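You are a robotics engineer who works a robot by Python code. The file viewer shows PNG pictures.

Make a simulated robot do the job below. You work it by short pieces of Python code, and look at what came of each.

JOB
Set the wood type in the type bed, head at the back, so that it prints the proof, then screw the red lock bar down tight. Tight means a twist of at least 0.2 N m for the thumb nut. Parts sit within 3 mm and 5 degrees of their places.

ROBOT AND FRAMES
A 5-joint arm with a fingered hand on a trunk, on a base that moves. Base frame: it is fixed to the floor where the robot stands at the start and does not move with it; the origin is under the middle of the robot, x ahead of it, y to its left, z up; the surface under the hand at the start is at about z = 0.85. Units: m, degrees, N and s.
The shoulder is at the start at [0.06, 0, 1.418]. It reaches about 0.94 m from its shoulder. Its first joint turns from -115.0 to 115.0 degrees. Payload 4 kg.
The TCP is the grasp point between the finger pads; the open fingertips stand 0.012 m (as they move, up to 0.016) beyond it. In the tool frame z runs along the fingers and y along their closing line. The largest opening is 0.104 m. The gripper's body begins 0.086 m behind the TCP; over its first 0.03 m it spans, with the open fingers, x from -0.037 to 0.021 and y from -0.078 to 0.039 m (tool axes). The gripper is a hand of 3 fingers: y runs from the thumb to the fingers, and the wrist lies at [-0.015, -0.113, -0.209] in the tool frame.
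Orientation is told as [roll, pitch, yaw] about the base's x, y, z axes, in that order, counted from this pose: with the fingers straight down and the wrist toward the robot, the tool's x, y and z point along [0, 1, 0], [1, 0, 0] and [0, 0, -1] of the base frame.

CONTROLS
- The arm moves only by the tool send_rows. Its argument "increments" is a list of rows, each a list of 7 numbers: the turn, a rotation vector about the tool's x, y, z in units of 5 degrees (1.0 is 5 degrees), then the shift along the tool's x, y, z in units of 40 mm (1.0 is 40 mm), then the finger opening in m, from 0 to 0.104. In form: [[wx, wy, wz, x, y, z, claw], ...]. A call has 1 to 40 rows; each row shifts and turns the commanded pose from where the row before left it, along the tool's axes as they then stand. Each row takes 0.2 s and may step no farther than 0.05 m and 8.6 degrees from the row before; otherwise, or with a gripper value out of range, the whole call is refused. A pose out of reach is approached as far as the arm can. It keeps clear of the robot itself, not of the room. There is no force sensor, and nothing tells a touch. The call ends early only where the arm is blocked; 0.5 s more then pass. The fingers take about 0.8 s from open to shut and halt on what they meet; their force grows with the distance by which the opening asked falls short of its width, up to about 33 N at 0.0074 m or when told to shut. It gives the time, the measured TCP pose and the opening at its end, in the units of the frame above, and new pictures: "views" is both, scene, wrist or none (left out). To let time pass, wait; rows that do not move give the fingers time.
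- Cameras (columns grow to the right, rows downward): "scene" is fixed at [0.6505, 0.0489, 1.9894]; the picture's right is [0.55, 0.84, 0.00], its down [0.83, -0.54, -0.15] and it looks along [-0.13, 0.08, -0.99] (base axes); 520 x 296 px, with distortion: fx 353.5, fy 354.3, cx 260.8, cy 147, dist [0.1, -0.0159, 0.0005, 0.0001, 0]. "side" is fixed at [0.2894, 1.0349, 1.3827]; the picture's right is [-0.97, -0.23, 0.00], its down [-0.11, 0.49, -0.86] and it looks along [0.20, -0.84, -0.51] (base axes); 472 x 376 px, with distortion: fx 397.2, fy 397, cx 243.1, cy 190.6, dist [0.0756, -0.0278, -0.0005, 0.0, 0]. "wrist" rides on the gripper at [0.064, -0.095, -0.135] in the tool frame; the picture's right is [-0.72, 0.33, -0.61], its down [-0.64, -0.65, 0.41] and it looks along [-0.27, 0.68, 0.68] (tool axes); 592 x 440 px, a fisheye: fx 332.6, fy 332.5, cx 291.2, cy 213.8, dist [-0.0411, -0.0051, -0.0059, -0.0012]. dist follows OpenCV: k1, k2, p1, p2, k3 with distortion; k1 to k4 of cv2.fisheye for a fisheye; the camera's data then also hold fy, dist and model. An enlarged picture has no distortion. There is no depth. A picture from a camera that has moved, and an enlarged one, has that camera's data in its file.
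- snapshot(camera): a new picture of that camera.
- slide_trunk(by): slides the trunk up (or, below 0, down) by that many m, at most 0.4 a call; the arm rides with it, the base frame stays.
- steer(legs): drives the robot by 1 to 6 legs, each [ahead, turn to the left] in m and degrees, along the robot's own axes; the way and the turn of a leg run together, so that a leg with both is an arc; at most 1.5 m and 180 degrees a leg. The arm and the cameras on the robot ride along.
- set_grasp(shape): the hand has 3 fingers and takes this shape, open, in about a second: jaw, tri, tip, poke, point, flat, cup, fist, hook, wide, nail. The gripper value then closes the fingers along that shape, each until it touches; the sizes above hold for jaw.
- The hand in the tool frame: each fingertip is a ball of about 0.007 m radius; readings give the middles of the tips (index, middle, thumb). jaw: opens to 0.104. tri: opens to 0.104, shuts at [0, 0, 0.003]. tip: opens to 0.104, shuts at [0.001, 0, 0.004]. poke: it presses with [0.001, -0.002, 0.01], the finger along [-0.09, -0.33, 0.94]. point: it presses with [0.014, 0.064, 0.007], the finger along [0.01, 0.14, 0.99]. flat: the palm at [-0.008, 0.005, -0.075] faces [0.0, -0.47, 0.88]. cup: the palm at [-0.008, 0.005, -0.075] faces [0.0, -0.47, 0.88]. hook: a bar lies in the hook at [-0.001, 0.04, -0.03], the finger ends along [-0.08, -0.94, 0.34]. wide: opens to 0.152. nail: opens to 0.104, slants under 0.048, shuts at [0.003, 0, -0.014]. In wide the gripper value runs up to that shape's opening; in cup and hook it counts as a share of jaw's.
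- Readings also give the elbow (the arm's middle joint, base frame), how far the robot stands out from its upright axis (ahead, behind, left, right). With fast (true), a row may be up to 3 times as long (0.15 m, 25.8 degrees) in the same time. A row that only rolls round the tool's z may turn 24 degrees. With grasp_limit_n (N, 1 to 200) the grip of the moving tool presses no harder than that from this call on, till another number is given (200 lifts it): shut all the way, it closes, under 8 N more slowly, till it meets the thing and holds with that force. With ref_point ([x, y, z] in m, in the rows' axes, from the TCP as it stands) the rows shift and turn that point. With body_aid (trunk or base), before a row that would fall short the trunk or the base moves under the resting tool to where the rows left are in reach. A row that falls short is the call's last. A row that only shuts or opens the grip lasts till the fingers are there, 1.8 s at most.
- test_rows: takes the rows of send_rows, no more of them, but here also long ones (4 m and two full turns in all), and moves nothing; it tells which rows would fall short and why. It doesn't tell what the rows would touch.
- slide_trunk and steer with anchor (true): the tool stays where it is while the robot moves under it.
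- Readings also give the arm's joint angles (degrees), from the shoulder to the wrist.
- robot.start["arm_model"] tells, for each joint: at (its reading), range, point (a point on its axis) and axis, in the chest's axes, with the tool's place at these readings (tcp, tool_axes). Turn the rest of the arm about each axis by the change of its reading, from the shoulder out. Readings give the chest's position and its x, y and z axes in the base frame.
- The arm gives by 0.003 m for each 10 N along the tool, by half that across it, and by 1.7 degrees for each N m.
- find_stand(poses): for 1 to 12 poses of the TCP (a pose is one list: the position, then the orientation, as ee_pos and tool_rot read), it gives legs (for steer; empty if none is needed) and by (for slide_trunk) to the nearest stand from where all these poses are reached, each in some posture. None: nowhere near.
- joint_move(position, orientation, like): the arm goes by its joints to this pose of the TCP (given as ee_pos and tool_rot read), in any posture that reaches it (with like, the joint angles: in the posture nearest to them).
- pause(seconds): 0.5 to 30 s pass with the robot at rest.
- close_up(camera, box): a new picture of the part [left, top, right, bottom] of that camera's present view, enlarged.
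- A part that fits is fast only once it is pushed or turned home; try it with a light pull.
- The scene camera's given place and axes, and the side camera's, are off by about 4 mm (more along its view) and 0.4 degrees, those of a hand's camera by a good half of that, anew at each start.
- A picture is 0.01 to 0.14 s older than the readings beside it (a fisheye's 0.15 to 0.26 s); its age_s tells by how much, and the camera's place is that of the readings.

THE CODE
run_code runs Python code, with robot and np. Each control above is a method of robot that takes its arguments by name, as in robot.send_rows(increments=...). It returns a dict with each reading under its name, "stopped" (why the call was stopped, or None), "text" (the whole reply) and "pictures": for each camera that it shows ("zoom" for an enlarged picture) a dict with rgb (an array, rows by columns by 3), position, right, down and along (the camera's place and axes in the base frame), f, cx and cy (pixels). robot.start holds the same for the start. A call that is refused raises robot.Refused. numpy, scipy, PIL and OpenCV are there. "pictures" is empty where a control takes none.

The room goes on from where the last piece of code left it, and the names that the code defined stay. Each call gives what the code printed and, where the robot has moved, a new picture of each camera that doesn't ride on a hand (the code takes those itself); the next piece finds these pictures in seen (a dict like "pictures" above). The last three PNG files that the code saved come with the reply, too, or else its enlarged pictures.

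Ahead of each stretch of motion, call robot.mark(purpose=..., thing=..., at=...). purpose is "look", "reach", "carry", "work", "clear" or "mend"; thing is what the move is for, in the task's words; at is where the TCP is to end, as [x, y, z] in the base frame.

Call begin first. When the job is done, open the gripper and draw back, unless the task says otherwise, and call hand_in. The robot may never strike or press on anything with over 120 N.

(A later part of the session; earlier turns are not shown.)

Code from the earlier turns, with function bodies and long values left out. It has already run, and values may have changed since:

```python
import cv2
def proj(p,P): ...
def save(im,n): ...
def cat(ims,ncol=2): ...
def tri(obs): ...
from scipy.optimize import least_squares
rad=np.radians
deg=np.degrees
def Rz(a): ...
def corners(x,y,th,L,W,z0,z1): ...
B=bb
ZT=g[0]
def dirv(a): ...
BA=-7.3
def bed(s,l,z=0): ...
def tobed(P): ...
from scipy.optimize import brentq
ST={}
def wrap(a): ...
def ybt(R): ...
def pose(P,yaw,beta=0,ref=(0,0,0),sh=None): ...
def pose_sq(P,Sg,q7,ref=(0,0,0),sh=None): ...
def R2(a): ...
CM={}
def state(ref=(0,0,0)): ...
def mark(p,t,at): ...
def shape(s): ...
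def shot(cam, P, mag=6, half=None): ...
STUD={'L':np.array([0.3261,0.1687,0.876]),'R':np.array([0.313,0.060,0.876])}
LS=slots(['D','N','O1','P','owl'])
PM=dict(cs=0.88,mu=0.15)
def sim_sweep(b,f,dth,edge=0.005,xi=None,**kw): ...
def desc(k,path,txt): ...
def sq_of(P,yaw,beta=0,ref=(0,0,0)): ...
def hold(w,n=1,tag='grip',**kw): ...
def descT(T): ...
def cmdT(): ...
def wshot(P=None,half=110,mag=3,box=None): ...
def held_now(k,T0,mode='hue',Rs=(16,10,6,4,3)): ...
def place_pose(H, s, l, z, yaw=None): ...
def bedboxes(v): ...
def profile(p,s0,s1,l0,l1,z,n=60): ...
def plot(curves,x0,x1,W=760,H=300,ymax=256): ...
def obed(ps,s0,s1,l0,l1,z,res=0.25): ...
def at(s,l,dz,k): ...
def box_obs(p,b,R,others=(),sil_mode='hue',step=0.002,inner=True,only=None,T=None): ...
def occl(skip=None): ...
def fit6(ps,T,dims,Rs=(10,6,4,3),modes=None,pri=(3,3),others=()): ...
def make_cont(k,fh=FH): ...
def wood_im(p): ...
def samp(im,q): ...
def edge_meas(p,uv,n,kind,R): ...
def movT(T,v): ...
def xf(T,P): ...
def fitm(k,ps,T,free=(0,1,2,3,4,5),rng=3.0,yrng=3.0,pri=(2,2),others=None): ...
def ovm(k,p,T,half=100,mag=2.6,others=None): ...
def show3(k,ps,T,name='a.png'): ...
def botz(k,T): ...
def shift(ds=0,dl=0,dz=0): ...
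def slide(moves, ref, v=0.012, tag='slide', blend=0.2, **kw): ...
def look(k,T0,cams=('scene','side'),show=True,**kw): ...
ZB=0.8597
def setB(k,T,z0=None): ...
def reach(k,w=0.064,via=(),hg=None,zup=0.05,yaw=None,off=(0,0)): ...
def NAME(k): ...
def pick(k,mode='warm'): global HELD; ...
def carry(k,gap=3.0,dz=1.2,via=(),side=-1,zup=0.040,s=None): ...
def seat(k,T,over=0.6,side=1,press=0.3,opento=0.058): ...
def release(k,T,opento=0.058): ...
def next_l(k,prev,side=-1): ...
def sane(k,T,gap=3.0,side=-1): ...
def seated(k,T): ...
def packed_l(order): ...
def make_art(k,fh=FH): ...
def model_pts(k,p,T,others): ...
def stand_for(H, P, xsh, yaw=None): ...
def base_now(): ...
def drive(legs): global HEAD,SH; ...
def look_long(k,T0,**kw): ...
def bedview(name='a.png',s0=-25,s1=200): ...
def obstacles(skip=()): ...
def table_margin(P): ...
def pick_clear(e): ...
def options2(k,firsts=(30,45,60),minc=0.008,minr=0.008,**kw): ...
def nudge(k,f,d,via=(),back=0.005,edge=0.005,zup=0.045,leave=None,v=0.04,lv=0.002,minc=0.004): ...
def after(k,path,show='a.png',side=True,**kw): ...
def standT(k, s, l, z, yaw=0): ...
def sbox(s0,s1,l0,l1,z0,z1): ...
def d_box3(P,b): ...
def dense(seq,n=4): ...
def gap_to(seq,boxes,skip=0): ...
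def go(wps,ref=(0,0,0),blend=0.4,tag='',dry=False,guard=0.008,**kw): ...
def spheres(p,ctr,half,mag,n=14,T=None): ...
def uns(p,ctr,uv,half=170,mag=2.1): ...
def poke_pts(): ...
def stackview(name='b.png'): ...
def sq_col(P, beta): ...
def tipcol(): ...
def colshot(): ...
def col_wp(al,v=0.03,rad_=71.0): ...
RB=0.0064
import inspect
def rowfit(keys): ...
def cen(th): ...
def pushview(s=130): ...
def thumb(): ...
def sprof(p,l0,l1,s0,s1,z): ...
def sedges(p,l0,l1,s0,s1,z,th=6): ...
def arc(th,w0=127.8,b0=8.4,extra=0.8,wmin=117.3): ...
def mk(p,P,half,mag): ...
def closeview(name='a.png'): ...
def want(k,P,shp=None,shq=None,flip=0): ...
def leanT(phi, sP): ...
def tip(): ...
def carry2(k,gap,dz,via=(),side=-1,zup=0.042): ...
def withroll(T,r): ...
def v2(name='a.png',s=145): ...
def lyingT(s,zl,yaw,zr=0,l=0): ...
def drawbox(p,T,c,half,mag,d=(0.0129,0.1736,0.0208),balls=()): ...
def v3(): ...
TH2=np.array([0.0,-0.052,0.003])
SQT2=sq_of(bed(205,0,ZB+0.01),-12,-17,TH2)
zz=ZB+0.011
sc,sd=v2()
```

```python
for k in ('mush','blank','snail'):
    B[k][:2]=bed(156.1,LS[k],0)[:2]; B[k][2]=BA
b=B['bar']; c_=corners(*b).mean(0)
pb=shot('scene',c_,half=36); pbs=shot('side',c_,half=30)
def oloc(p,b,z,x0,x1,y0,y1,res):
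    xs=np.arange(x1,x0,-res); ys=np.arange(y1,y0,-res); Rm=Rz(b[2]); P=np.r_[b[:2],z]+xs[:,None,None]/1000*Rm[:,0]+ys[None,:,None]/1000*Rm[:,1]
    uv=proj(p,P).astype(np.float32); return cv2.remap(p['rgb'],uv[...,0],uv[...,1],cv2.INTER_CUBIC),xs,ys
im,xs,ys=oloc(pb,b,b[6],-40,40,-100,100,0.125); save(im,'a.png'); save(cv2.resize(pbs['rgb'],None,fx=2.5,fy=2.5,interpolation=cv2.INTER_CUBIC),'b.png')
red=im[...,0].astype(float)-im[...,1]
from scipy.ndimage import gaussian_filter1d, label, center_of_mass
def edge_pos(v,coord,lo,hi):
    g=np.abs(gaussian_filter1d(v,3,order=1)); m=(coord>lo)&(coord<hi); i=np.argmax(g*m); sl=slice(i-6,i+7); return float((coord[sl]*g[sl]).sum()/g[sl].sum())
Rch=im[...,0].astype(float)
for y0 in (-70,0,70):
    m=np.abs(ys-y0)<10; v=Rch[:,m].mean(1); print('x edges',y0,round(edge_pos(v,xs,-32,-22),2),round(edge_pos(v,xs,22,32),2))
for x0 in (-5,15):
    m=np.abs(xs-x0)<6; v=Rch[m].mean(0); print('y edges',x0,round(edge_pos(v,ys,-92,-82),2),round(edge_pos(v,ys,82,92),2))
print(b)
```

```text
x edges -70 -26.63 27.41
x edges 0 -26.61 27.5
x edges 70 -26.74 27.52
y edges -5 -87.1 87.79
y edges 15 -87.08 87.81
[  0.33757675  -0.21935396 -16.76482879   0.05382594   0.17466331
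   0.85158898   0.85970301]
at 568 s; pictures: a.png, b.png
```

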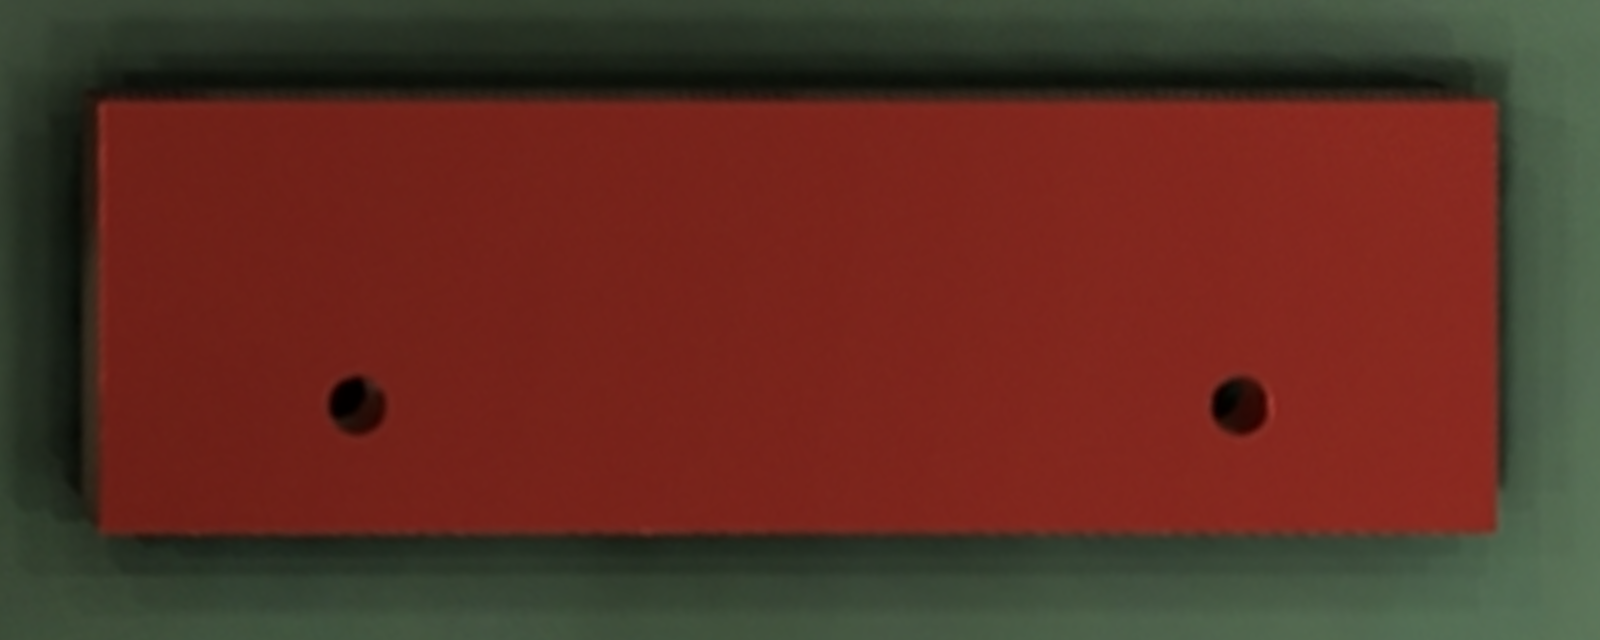

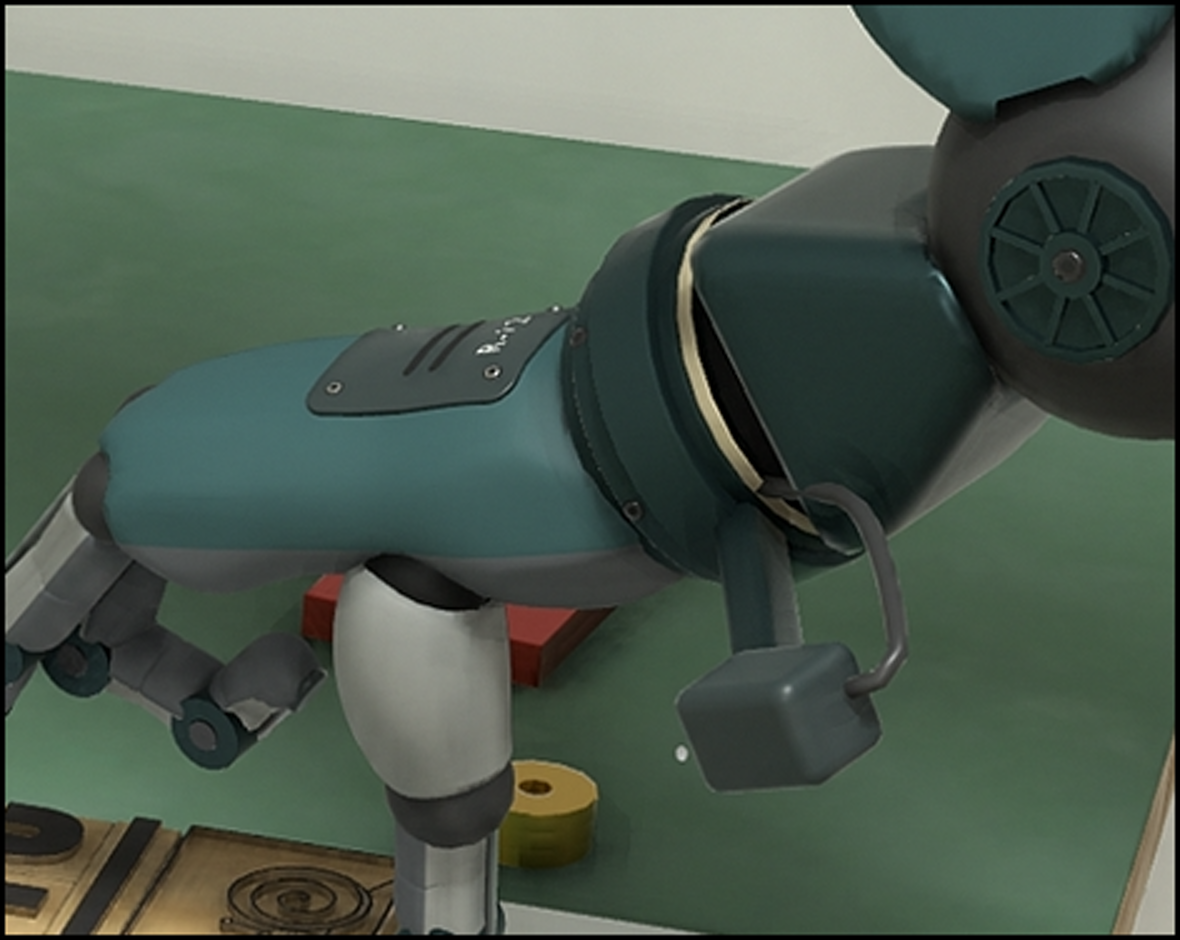

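```python
b=B['bar']; b[:2]+=R2(b[2])@[0.00042,0.00035]; b[3]=0.054; b[4]=0.1746
HOLE=np.array([[-0.0111,0.0552,0],[-0.0111,-0.0552,0]])
JW=np.array([-0.0015,-0.0003,0.0036])   # middle of the three tips in the jaw shape
def barT(x,y,th,z=ZT+0.004):
    T=np.eye(4); T[:3,:3]=Rz(th); T[:3,3]=[x,y,z]; return T
def held_from(b,zc=0.0058):
    p,R=pose(np.r_[b[:2],ZT+zc],b[2],0,JW); Tt=np.eye(4); Tt[:3,:3]=R; Tt[:3,3]=p; return np.linalg.inv(Tt)@barT(*b[:3])
def bar_place(H,P,pitch,yaw=None):
    # P: midpoint of the two holes' lower mouths; pitch>0 head edge up
    yaw=BA if yaw is None else yaw; ref=xf(H,np.array([[HOLE[0,0],0,-0.004]]))[0]
    def f(x):
        p,R=pose_sq(P,x[0],x[1],ref); M=R@H[:3,:3]; a=M[:,1]; return [wrap(deg(np.arctan2(-a[0],a[1]))-yaw),deg(np.arcsin(M[2,0]))-pitch]
    x=least_squares(f,[140,-5]).x; p,R=pose_sq(P,x[0],x[1],ref); return ref,x,deg(np.arcsin((R@H[:3,:3])[2,1]))
PH=bed(222,0,ZB+0.015)
def want_bar(P): return brentq(lambda th: bar_place(held_from(np.r_[P[:2],th]),PH,8)[2],-70,-20)
PM['mu']=0.0
d=-26
for i in range(3):
    path=sim_sweep(B['bar'],2,d,edge=0.014); d=want_bar(path[-1][0])-B['bar'][2]
path=sim_sweep(B['bar'],2,d,edge=0.014); print(d); desc('bar',path,'')
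print(bar_place(held_from(path[-1][0]),PH,8), ybt(pose(np.r_[path[-1][0][:2],ZT+0.006],path[-1][0][2],0,JW)[1]))
```

```text
-23.290994216889903
bar  turn -23 end [ 0.377 -0.24 ] clear 61 nutR room 143 nutR finger [ 0.327 -0.139] [ 0.399 -0.163]
(array([-0.00043708, -0.0114    ,  0.00930177]), array([133.92466951, -14.59352336]), np.float64(0.00021015067528559376)) (np.float64(-40.055823009495946), np.float64(-0.0), np.float64(-10.559813778649158))
at 568 s; pictures: none, as the robot has not moved
```

```python
RB0=RB
path=sim_sweep(B['bar'],2,-14,edge=0.014); n=dirv(B['bar'][2])
z=ZT+0.008; pts=[np.r_[fp,z] for _,fp in path[::3]]+[np.r_[path[-1][1],z]]; p0=pts[0]-n*0.007
mark('clear','snail cut',bed(205,-41,zz))
go([(bed(203,-41,zz),None,None,0.04)],ref=TH2,blend=0.2,tag='back')
mark('reach','red lock bar',p0)
go([(bed(204,-41,ZB+0.045),None,None,0.08),(np.r_[p0[:2],ZT+0.05],None,None,0.18),(p0+[0,0,0.012],None,None,0.08),(p0,None,None,0.04)],ref=TH2,tag='at bar')
print(ST['tips'].round(4).tolist(), ((ST['p']+ST['R']@ST['tips'][2])[2]-ZT)*1000)
mark('work','turn the lock bar square to the arm',pts[-1])
go([(q,None,None,0.035) for q in pts],ref=TH2,blend=0.3,tag='bar nudge')
print(ST['tips'].round(4).tolist(), ((ST['p']+ST['R']@ST['tips'][2])[2]-ZT)*1000)
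def barfit(g,show='a.png'):
    c_=corners(*g).mean(0); p=shot('scene',c_,half=36); b=g.copy()
    for Rr in (8,3,1.5):
        im,xs,ys=oloc(p,b,b[6],-45,45,-105,105,0.2); red=((im[...,0].astype(float)-im[...,1])/(im[...,0].astype(float)+im[...,1]+10)); msk=(red>0.33)&(im[...,0]>70); E=[]
        for y0 in np.arange(-80,81,4.):
            col=msk[:,np.abs(ys-y0)<1].mean(1)
            for sg in (1,-1):
                m=(np.abs(xs-sg*27)<Rr+1); v=col[m]; xx=xs[m]
                inner=v[np.argmin(sg*xx)]; outer=v[np.argmax(sg*xx)]
                if inner>0.9 and outer<0.1: E.append((0,sg,y0,sg*(27-Rr-1+v.sum()*0.2)))
        for x0 in np.arange(-22,23,3.):
            row=msk[np.abs(xs-x0)<1].mean(0)
            for sg in (1,-1):
                m=(np.abs(ys-sg*87.3)<Rr+1); v=row[m]; yy=ys[m]
                if v[np.argmin(sg*yy)]>0.9 and v[np.argmax(sg*yy)]<0.1: E.append((1,sg,x0,sg*(87.3-Rr-1+v.sum()*0.2)))
        E=np.array(E)
        def f(x): return np.where(E[:,0]==0,E[:,3]-(E[:,1]*(27+x[3])+x[0]-E[:,2]*rad(x[2])),E[:,3]-(E[:,1]*(87.3+x[3])+x[1]+E[:,2]*rad(x[2])))
        x=least_squares(lambda x:np.r_[f(x),x[3]],np.zeros(4),loss='cauchy',f_scale=0.3).x; b[:2]+=R2(b[2])@x[:2]/1000; b[2]+=x[2]
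    print('bar',b[:3].round(4),'n',len(E),'res',np.median(np.abs(f(x))).round(2),x.round(2))
    im,_,_=oloc(p,b,b[6],-45,45,-105,105,0.2); im=im.copy(); cv2.rectangle(im,(int((105-87.3)/0.2),int(18/0.2)),(int((105+87.3)/0.2),int(72/0.2)),(0,255,255),1); save(im,show); return b
B['bar']=barfit(path[-1][0]); print('plan',path[-1][0][:3])
q=ST['p']+ST['R']@ST['tips'][2]; print((q[:2]-B['bar'][:2])@R2(B['bar'][2])*1000)
```

```text
back t 569.0 tcp [0.377  0.0542 0.8876] err mm [ 1.5  0.  -1.2] deg [0.06 0.19 0.22] w 0.0921 
at bar t 572.2 tcp [ 0.3574 -0.1728  0.8757] err mm [ 2.  -1.2 -1.9] deg [0.42 0.29 0.19] w 0.0922 
[[-0.0005, 0.0517, 0.0043], [-0.0089, -0.0038, -0.0467], [-0.0003, -0.0532, 0.0035]] 5.70560283554411
bar nudge t 574.7 tcp [ 0.4098 -0.1813  0.8756] err mm [ 1.5  0.4 -2. ] deg [0.73 0.55 0.17] w 0.0885 
[[-0.0005, 0.0517, 0.0043], [-0.0089, -0.0038, -0.0467], [0.0004, -0.0518, 0.0027]] 7.024634347965297
bar [  0.3582  -0.2272 -35.2294] n 85 res 0.1 [ 0.1  -0.09  0.01  0.09]
plan [  0.36248619  -0.22988657 -30.76482879]
[-33.07433477  72.29206184]
at 575 s; pictures: scene, side, a.png
```

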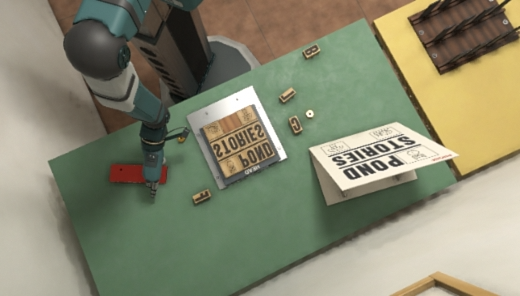

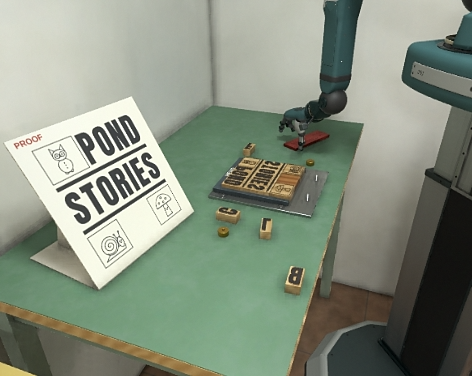

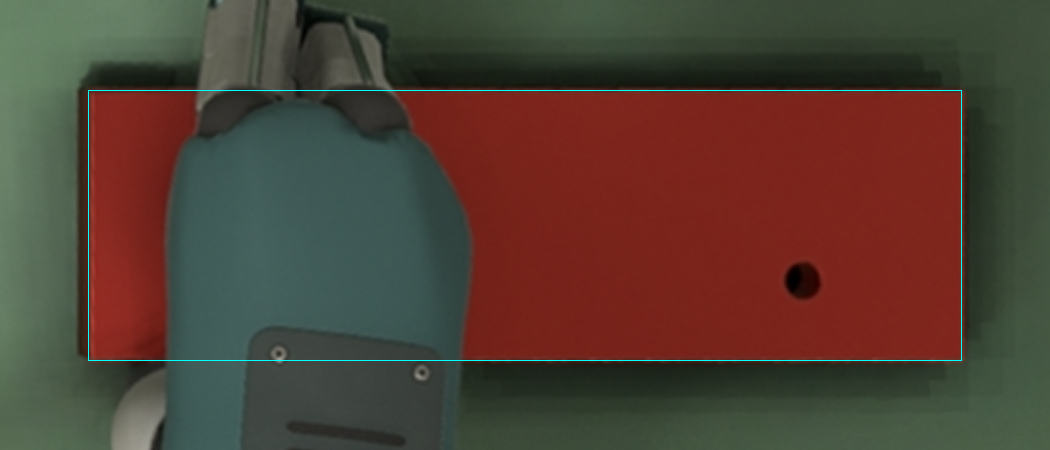

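```python
b0=path[0][0]; b=B['bar'].copy(); dth=b[2]-b0[2]; Rr=R2(dth); piv=np.linalg.solve(np.eye(2)-Rr,b[:2]-Rr@b0[:2]); pl=(piv-b[:2])@R2(b[2]); print('pivot',pl*1000)
piv=b[:2]+R2(b[2])@pl
def cenb(th): return piv+R2(th-b[2])@(b[:2]-piv)
th=-40
for i in range(3): th=want_bar(cenb(th))
print(th,cenb(th))
p_,R_=pose(np.r_[cenb(th),ZT+0.006],th,0,JW); print(ybt(R_),[round(((p_+R_@np.array(t))[2]-ZT)*1000,1) for t in ([0.006,0.034,0.0042],[-0.011,0.034,0.0048],[0,-0.034,0.003])])
cur=state(TH2)[:3]; pts=[np.r_[piv+R2((th-b[2])*f)@(cur[:2]-piv),ZT+0.0087] for f in (0.5,1.0)]
go([(q,None,None,0.02) for q in pts],ref=TH2,blend=0.2,tag='bar nudge')
g=b.copy(); g[:2]=cenb(th); g[2]=th; B['bar']=barfit(g); print('want',want_bar(B['bar']),bar_place(held_from(B['bar']),PH,8))
print(ST['tips'].round(4).tolist())
```

```text
pivot [  4.81131351 -67.32296638]
-40.62143876486448 [ 0.36344701 -0.23075686]
(np.float64(-40.62143876486448), np.float64(-0.0), np.float64(-10.559593751056436)) [np.float64(4.0), np.float64(6.6), np.float64(6.3)]
bar nudge t 576.0 tcp [ 0.4227 -0.1867  0.8765] err mm [ 1.5 -0.4 -1.8] deg [0.6  0.41 0.08] w 0.0904 
bar [  0.3636  -0.2311 -40.8134] n 85 res 0.08 [ 0.09 -0.1   0.01  0.12]
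want -40.63566216570118 (array([-0.0004502, -0.0114   ,  0.0093042]), array([133.92199255, -14.61142086]), np.float64(-0.14352045130872862))
[[-0.0005, 0.0517, 0.0043], [-0.0089, -0.0038, -0.0467], [0.0, -0.0527, 0.0034]]
at 576 s; pictures: scene, side, a.png
```

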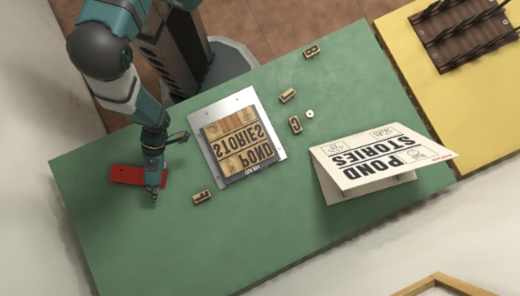

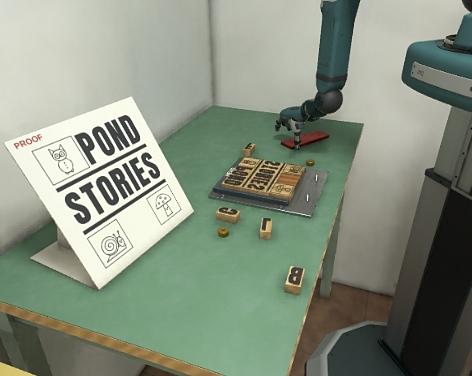

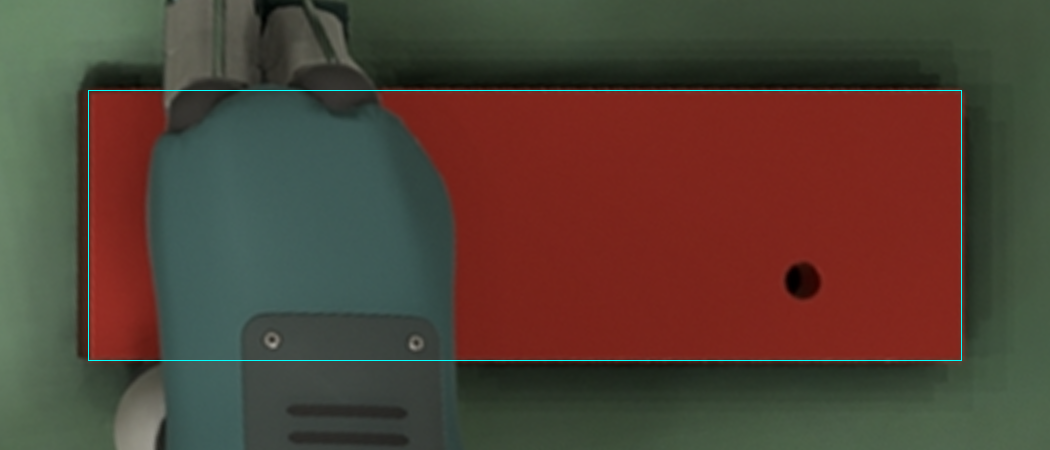

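```python
sc,sd=bedview('b.png',s0=-20,s1=245)
ims=[]; SP={}
for k in 'LR':
    P=np.array(STUD[k]); SP[k]=(shot('scene',P),shot('side',P))
    for p,half,mag in ((SP[k][0],22,11),(SP[k][1],44,5.5)):
        im,M=mk(p,P-[0,0,0.005],half,mag)
        for zz_,r__ in ((P[2],0.0023),(P[2]-0.0008,0.003),(ZB,0.003)):
            for a in np.linspace(0,2*np.pi,24):
                u=proj(p,np.array([P[0]+r__*np.cos(a),P[1]+r__*np.sin(a),zz_]))*mag+M[:,2]; cv2.circle(im,(int(u[0]*8),int(u[1]*8)),8,(255,0,255),-1,cv2.LINE_AA,3)
        ims.append(im)
save(cat(ims,4),'a.png')
```

```text
at 576 s; pictures: b.png, a.png
```

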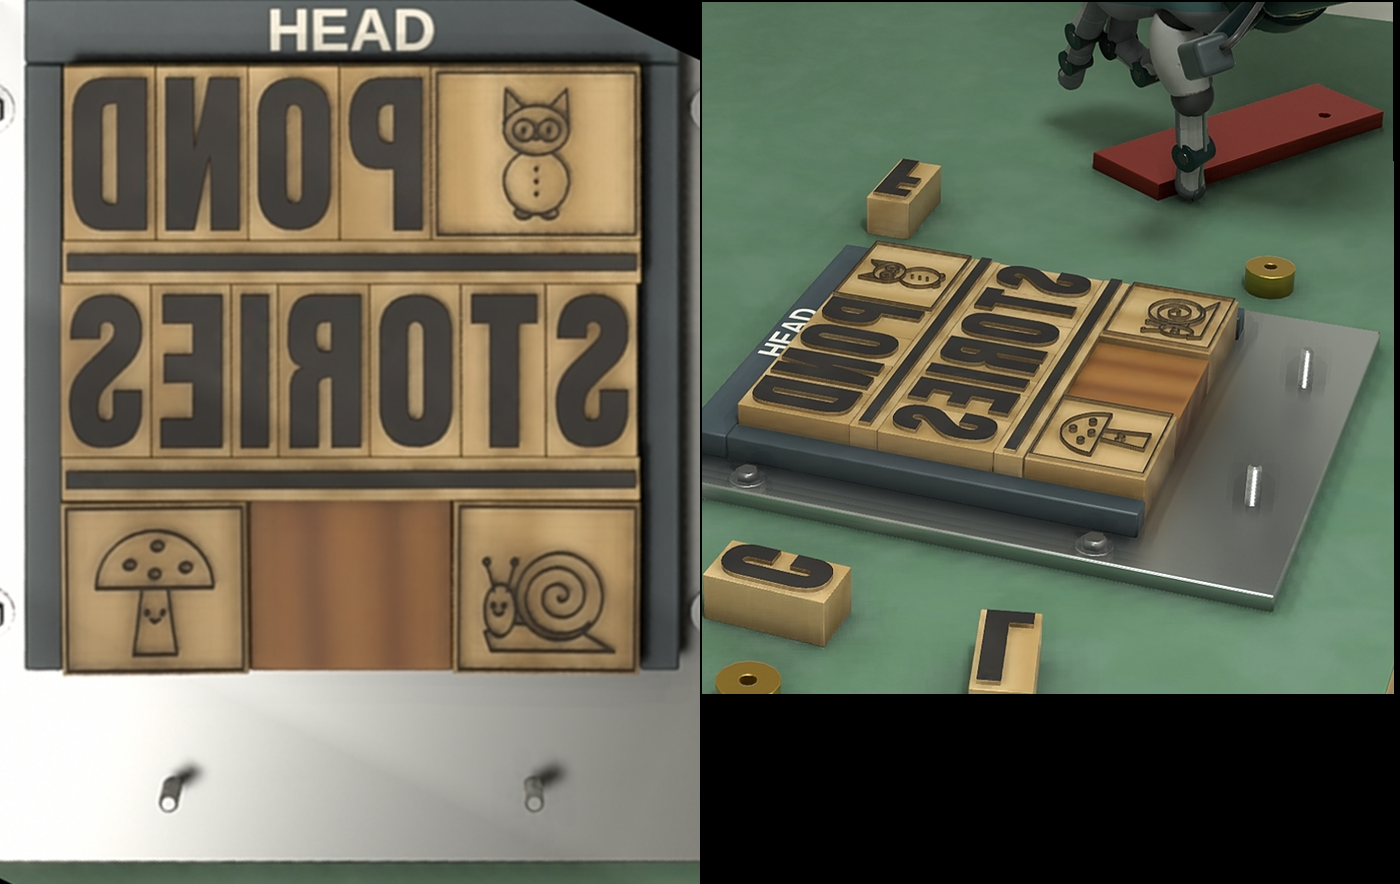

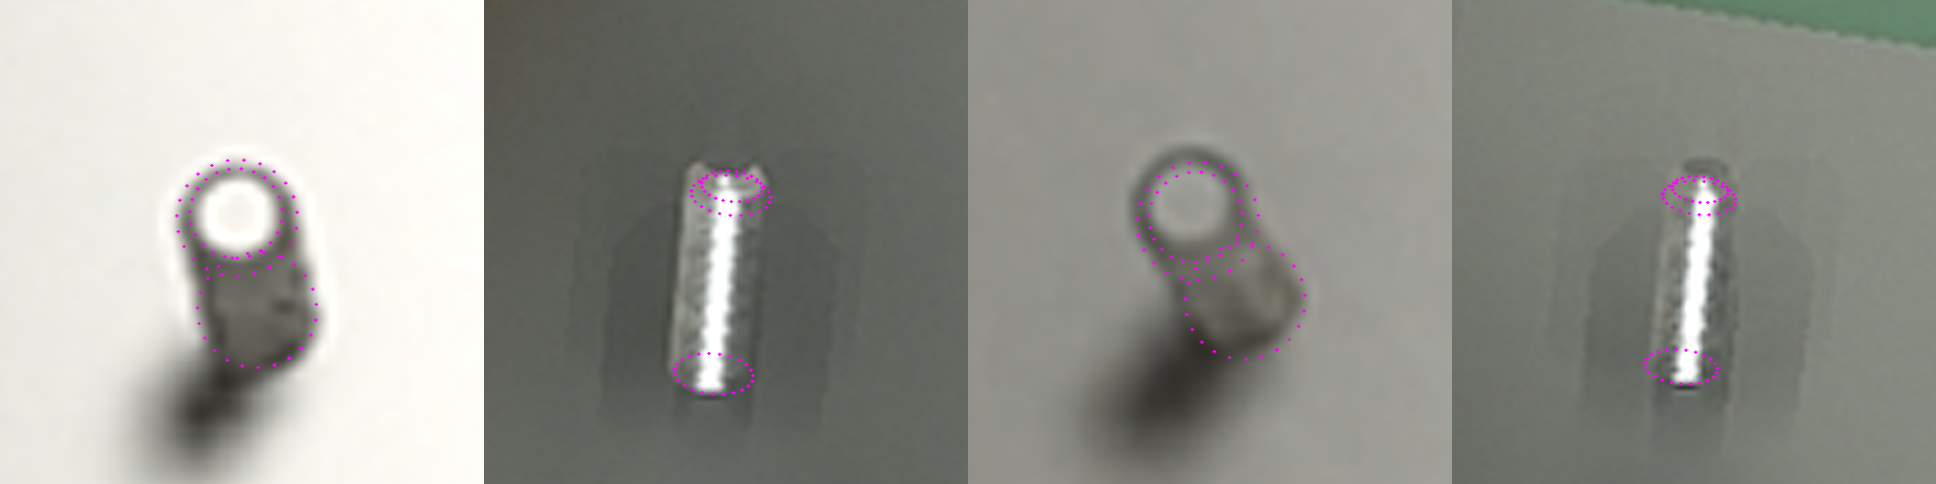

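```python
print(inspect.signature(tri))
obs={'L':((237,215),(243,163)),'R':((220,204),(253,167))}
for k in 'LR':
    P=np.array(STUD[k]); uv=[]
    for p,half,mag,o in ((SP[k][0],22,11,obs[k][0]),(SP[k][1],44,5.5,obs[k][1])):
        im,M=mk(p,P-[0,0,0.005],half,mag); uv.append((np.array(o)-M[:,2])/mag)
    r_=least_squares(lambda x:np.r_[proj(SP[k][0],x)-uv[0],proj(SP[k][1],x)-uv[1]],P,x_scale=0.001); print(k,tobed(r_.x),(r_.x[2]-ZB)*1000,r_.fun.round(2)); STUD[k+'2']=r_.x
b=B['bar']; cur=state(TH2)[:3]; n=dirv(b[2])
Pg=np.r_[b[:2],ZT+0.0068]; sq=sq_of(Pg,b[2],-1.5,JW); p_,R_=pose_sq(Pg,*sq,JW)
print([round(((p_+R_@np.array(t))[2]-ZT)*1000,1) for t in ([0.006,0.034,0.0042],[-0.011,0.034,0.0048],[0,-0.034,0.003])])
mark('reach','red lock bar',Pg)
go([(cur-n*0.008+[0,0,0.001],None,None,0.04),(cur-n*0.009+[0,0,0.02],None,None,0.08)],ref=TH2,blend=0.2,tag='off')
go([(np.r_[Pg[:2],ZT+0.055],sq,None,0.14)],ref=JW,tag='over bar')
r=shape('jaw'); CM['w']=0.104
go([(Pg+[0,0,0.02],None,0.068,0.05),(Pg+[0,0,0.004],None,None,0.03)],ref=JW,blend=0.3,tag='at bar')
def tipsin(b):
    return [np.r_[((ST['p']+ST['R']@t)[:2]-b[:2])@R2(b[2])*1000,((ST['p']+ST['R']@t)[2]-ZT)*1000].round(1).tolist() for t in ST['tips']]
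print(tipsin(b),ST['tips'].round(4).tolist())
sd=shot('side',Pg); w=wshot(Pg); Tb=barT(*b[:3]); balls=[ST['p']+ST['R']@t for t in ST['tips']]
save(cat([drawbox(sd,Tb,Pg,100,4.2,d=(0.054,0.1746,0.008),balls=balls),drawbox(w,Tb,Pg,280,1.5,d=(0.054,0.1746,0.008),balls=balls)],2),'a.png')
```

```text
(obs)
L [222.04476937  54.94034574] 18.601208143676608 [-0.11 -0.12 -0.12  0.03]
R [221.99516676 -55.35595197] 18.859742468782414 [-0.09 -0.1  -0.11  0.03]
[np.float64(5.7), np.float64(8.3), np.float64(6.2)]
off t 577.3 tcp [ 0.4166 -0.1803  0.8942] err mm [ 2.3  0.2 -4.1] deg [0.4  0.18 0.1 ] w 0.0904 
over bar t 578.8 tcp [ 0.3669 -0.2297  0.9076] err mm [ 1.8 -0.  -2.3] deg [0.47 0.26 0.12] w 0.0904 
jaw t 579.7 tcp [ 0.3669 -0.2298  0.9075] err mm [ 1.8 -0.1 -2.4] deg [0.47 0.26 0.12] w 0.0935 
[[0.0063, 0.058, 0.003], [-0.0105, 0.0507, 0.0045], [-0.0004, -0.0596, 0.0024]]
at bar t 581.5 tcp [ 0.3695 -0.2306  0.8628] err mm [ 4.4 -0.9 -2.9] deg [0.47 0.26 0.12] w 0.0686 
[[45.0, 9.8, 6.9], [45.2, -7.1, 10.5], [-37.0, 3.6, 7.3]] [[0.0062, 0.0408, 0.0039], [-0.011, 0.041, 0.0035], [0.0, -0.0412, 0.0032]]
at 582 s; pictures: scene, side, a.png
```

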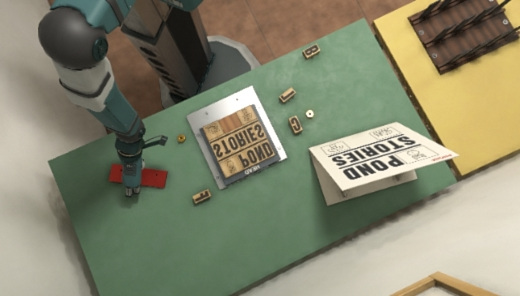

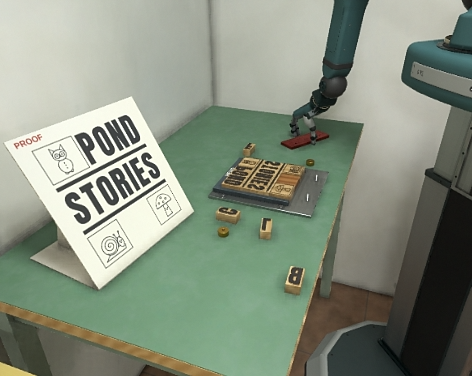

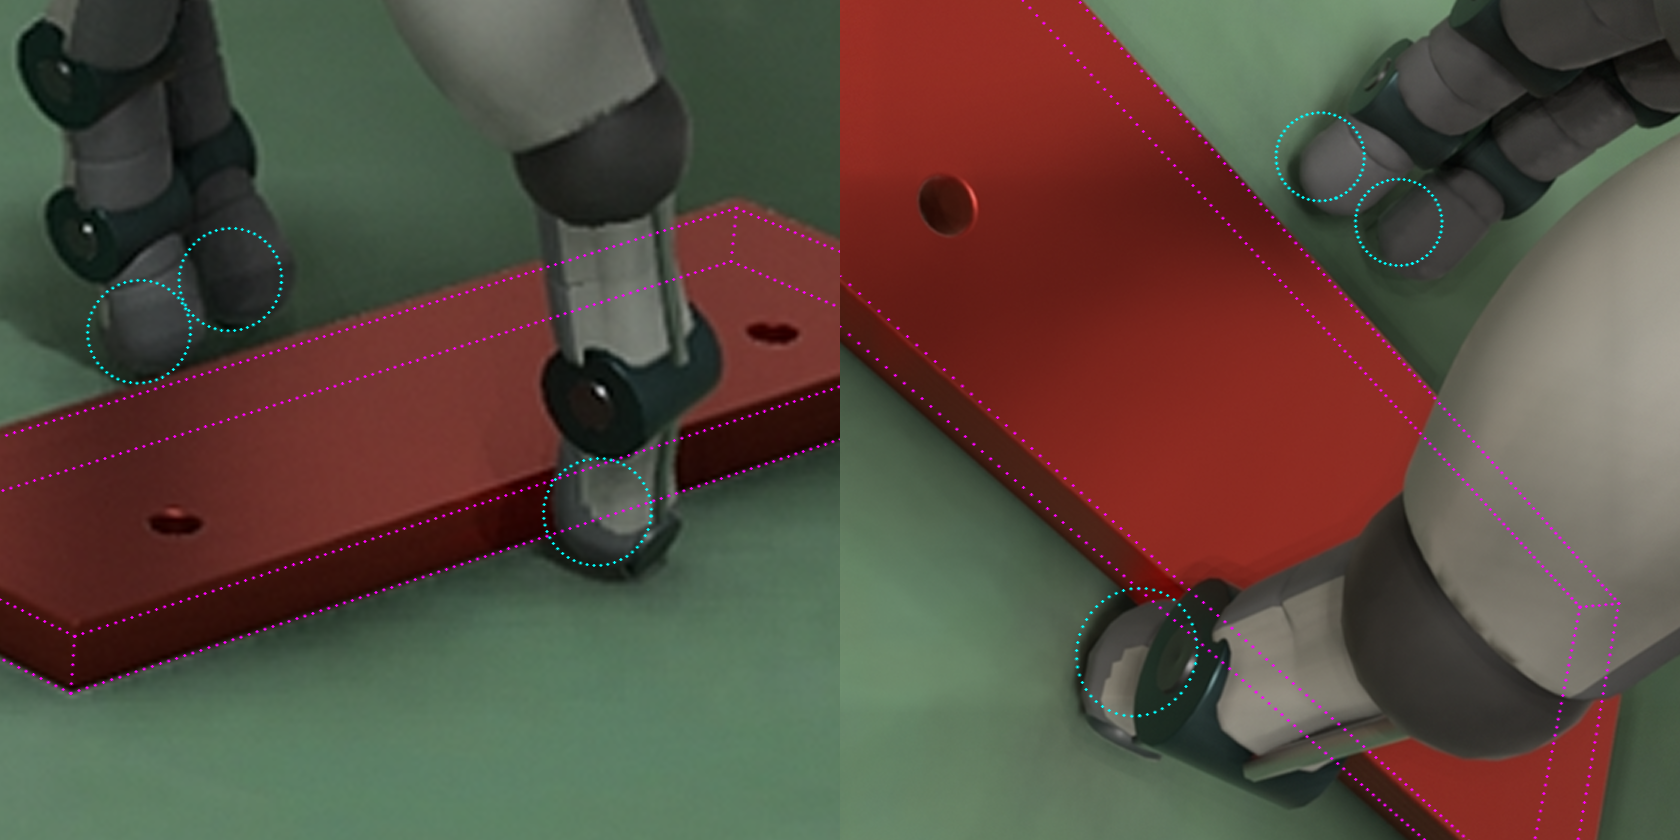

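```python
B['bar'][:2]+=[0.0005,0.0005]; B['bar'][6]=ZT+0.010; B['bar'][4]=0.1743; b=B['bar']
Pg2=np.r_[b[:2]+R2(b[2])@[-0.002,-0.0012],ZT+0.0088]
go([(Pg2,None,None,0.012)],ref=JW,blend=0.2,tag='down')
mark('carry','red lock bar',bed(211,0,ZB+0.018))
hold(0.0,grasp_limit_n=25,tag='grip bar'); print(tipsin(b),ST['tips'].round(4).tolist())
B['bar']=barfit(b,'b.png'); b=B['bar']
def barT(x,y,th,z=ZT+0.005):
    T=np.eye(4); T[:3,:3]=Rz(th); T[:3,3]=[x,y,z]; return T
HELD=np.linalg.inv(cmdT())@barT(*b[:3]); DB=(0.054,0.1743,0.010)
cur=state(JW)[:3]; go([(cur+[0,0,0.012],None,None,0.03)],ref=JW,blend=0.2,tag='lift'); print(ST['tips'].round(4).tolist())
Tb=cmdT()@HELD; sd=shot('side',Pg,half=45); w=wshot(Pg)
save(cat([drawbox(sd,Tb,Pg,200,2.3,d=DB),drawbox(w,Tb,Pg,280,1.64,d=DB)],2),'a.png')
```

```text
down t 582.6 tcp [ 0.3675 -0.2304  0.8626] err mm [ 4.2 -1.6 -1.1] deg [0.6  0.41 0.12] w 0.0685 
grip bar t 583.3 tcp [ 0.366  -0.2289  0.8622] err mm [ 2.7 -0.1 -1.5] deg [0.53 0.33 0.12] w 0.0598 
[[38.4, 7.9, 5.9], [33.5, -9.1, 9.0], [-38.8, 1.5, 6.9]] [[0.0062, 0.038, 0.0042], [-0.0111, 0.0331, 0.0042], [-0.0005, -0.0392, 0.0032]]
bar [  0.3642  -0.2308 -40.9338] n 82 res 0.12 [ 0.1  -0.1   0.   -0.06]
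lift t 584.4 tcp [ 0.3666 -0.2289  0.8729] err mm [ 3.3 -0.1 -2.8] deg [0.4  0.18 0.22] w 0.0523 
[[0.0059, 0.0242, 0.0038], [-0.0103, 0.0312, 0.0039], [-0.0006, -0.0406, 0.0029]]
at 585 s; pictures: scene, side, b.png, a.png
```

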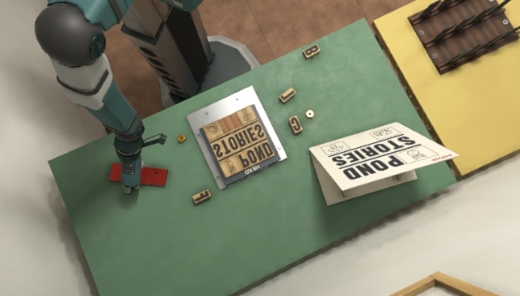

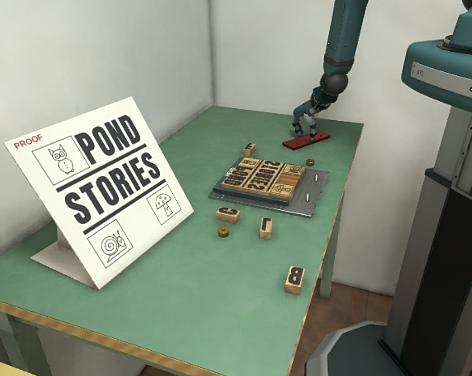

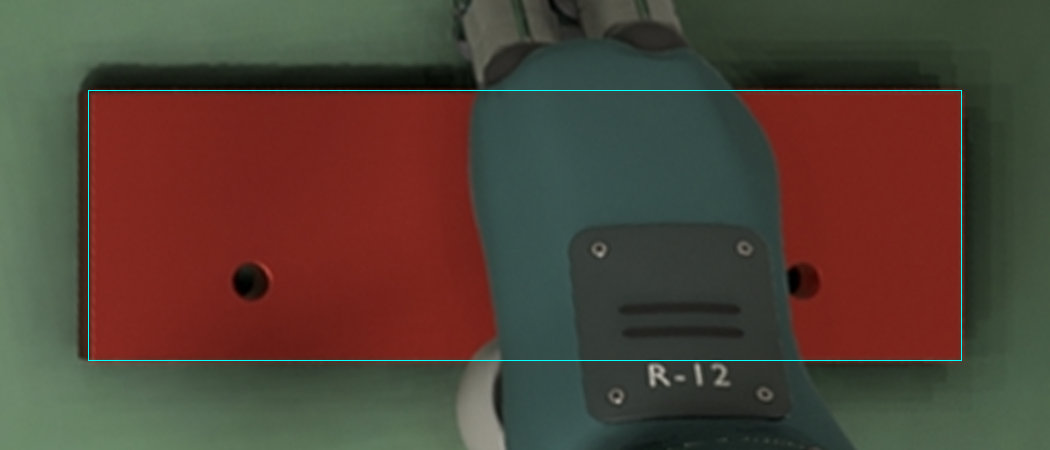

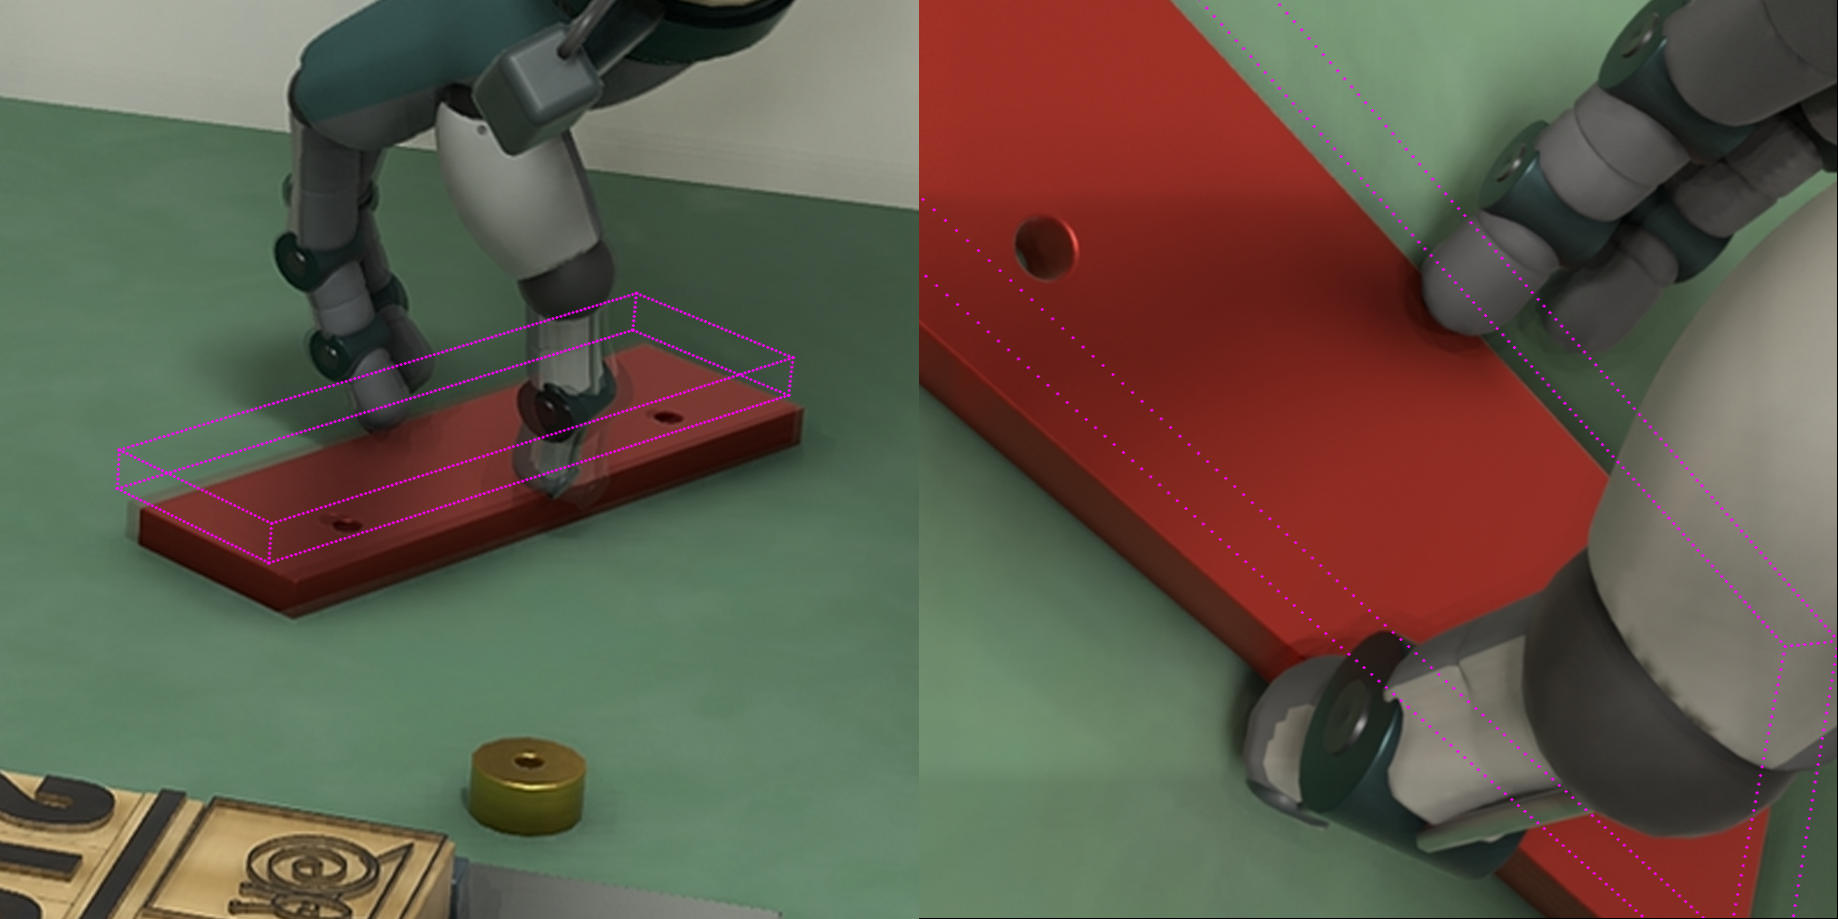

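```python
mark('mend','red lock bar',np.r_[b[:2],ZT+0.009])
hold(0.070,tag='open'); print(tipsin(b),ST['tips'].round(4).tolist())
g=b.copy(); g[:2]+=R2(b[2])@[-0.004,0]; B['bar']=barfit(g,'b.png'); b=B['bar']; print('want',want_bar(b),tipsin(b))
Tb=barT(*b[:3]); sd=shot('side',Pg,half=45); w=wshot(Pg); balls=[ST['p']+ST['R']@t for t in ST['tips']]
save(cat([drawbox(sd,Tb,Pg,200,2.3,d=DB,balls=balls),drawbox(w,Tb,Pg,280,1.64,d=DB,balls=balls)],2),'a.png')
```

```text
open t 586.1 tcp [ 0.3666 -0.229   0.8728] err mm [ 3.3 -0.2 -2.9] deg [0.4  0.18 0.22] w 0.0698 
[[41.3, 8.4, 17.3], [42.5, -7.7, 20.5], [-44.2, 2.0, 17.7]] [[0.0061, 0.0406, 0.0036], [-0.0103, 0.0418, 0.0035], [-0.0002, -0.0449, 0.0027]]
bar [  0.3551  -0.2248 -37.425 ] n 78 res 0.12 [ 0.11 -0.08  0.01 -0.09]
want -40.98134739078348 [[52.6, 6.6, 17.3], [52.8, -9.5, 20.5], [-33.1, 5.5, 17.7]]
at 586 s; pictures: scene, side, b.png, a.png
```

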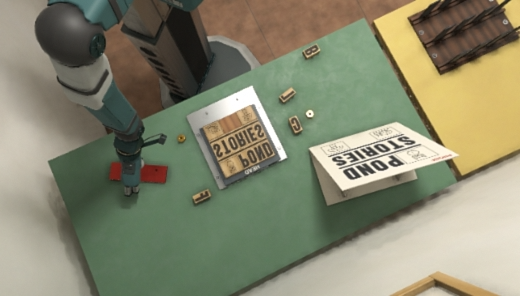

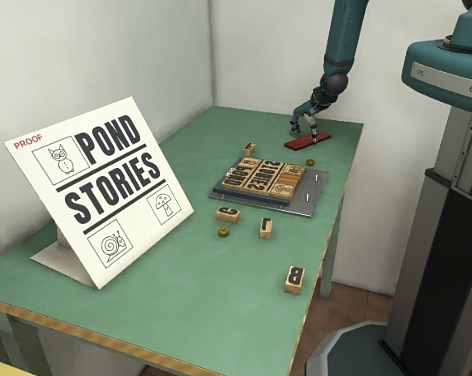

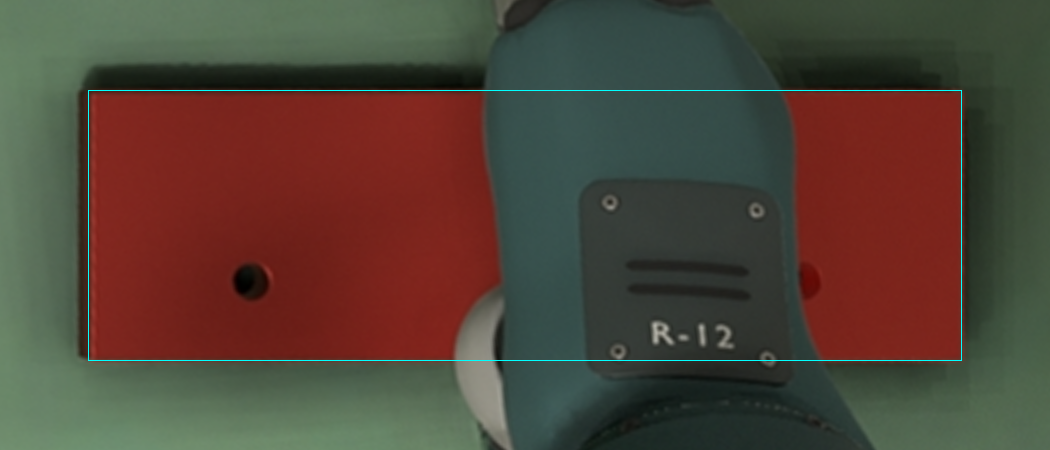

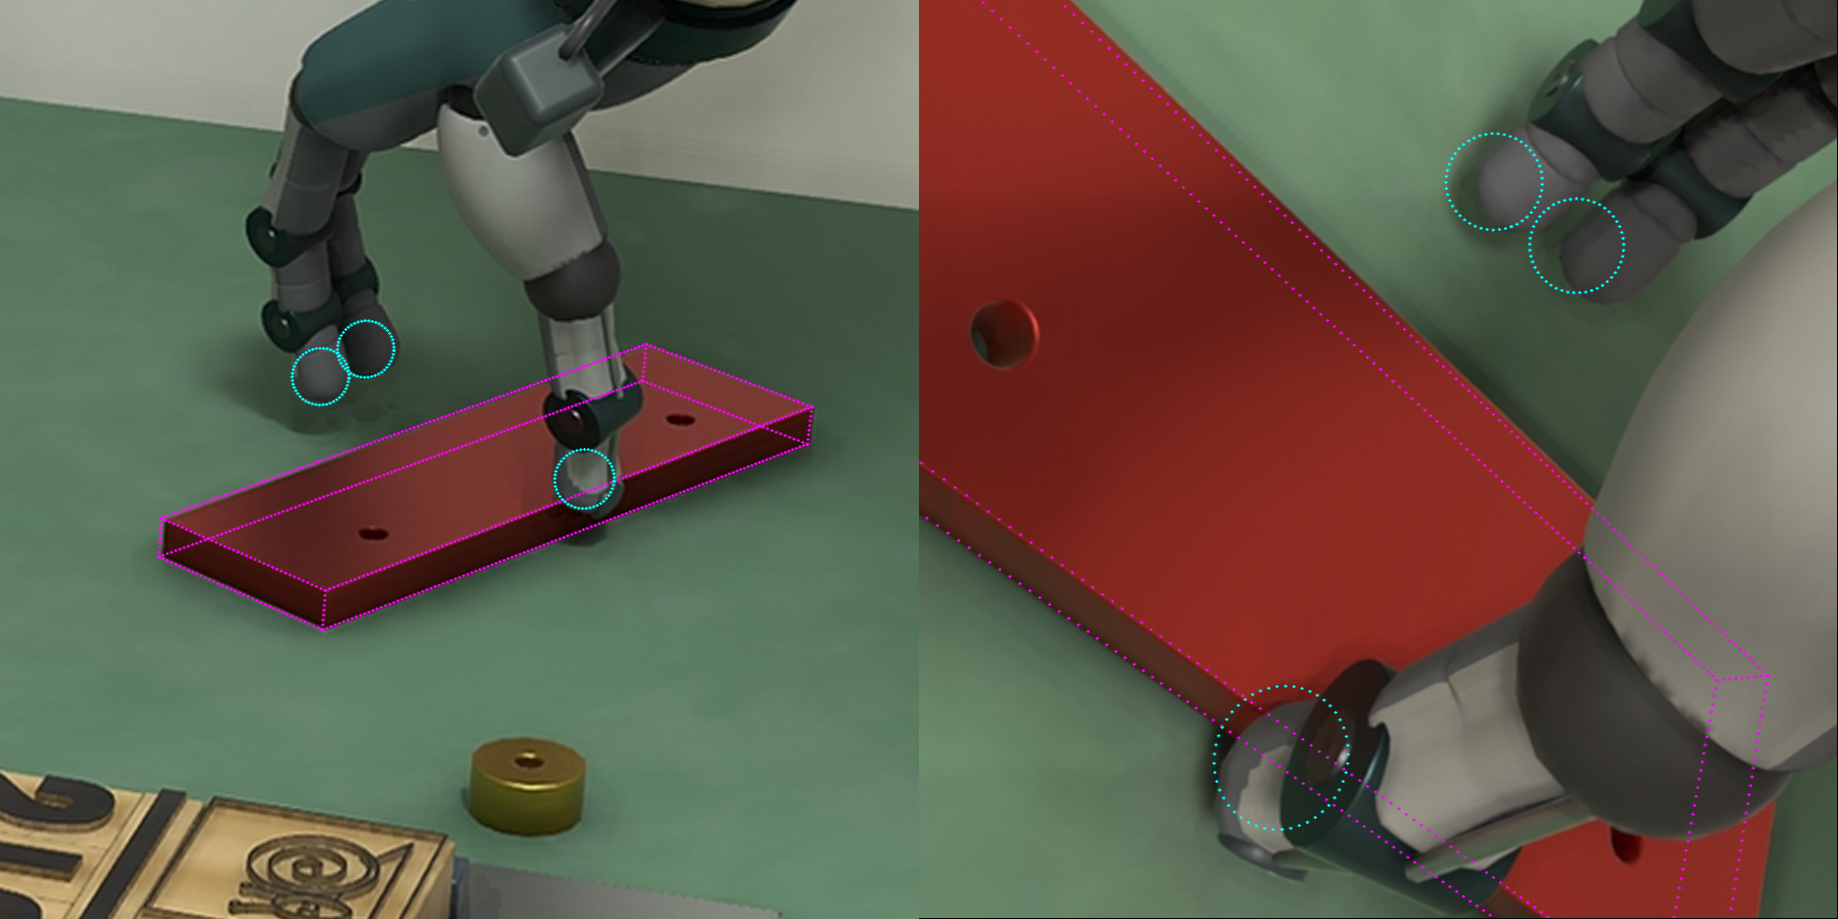

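```python
ps=robot.snapshot(camera='scene')['pictures']['scene']['rgb']; pd=robot.snapshot(camera='side')['pictures']['side']['rgb']; pw=robot.snapshot(camera='wrist')['pictures']['wrist']['rgb']
save(cv2.resize(ps,None,fx=3,fy=3,interpolation=cv2.INTER_CUBIC),'a.png'); save(cv2.resize(pd,None,fx=3,fy=3,interpolation=cv2.INTER_CUBIC),'b.png'); save(cv2.resize(pw,None,fx=2,fy=2,interpolation=cv2.INTER_CUBIC),'c.png')
print(ST['q'],ST['sh'],ST['tips'])
```

```text
[ 88.8  70.3   0.  101.8   0.  -31.4 -16.9] [0.047832 0.205052 1.3446  ] [[ 0.0061  0.0406  0.0036]
 [-0.0103  0.0418  0.0035]
 [-0.0002 -0.0449  0.0027]]
at 586 s; pictures: a.png, b.png, c.png
```

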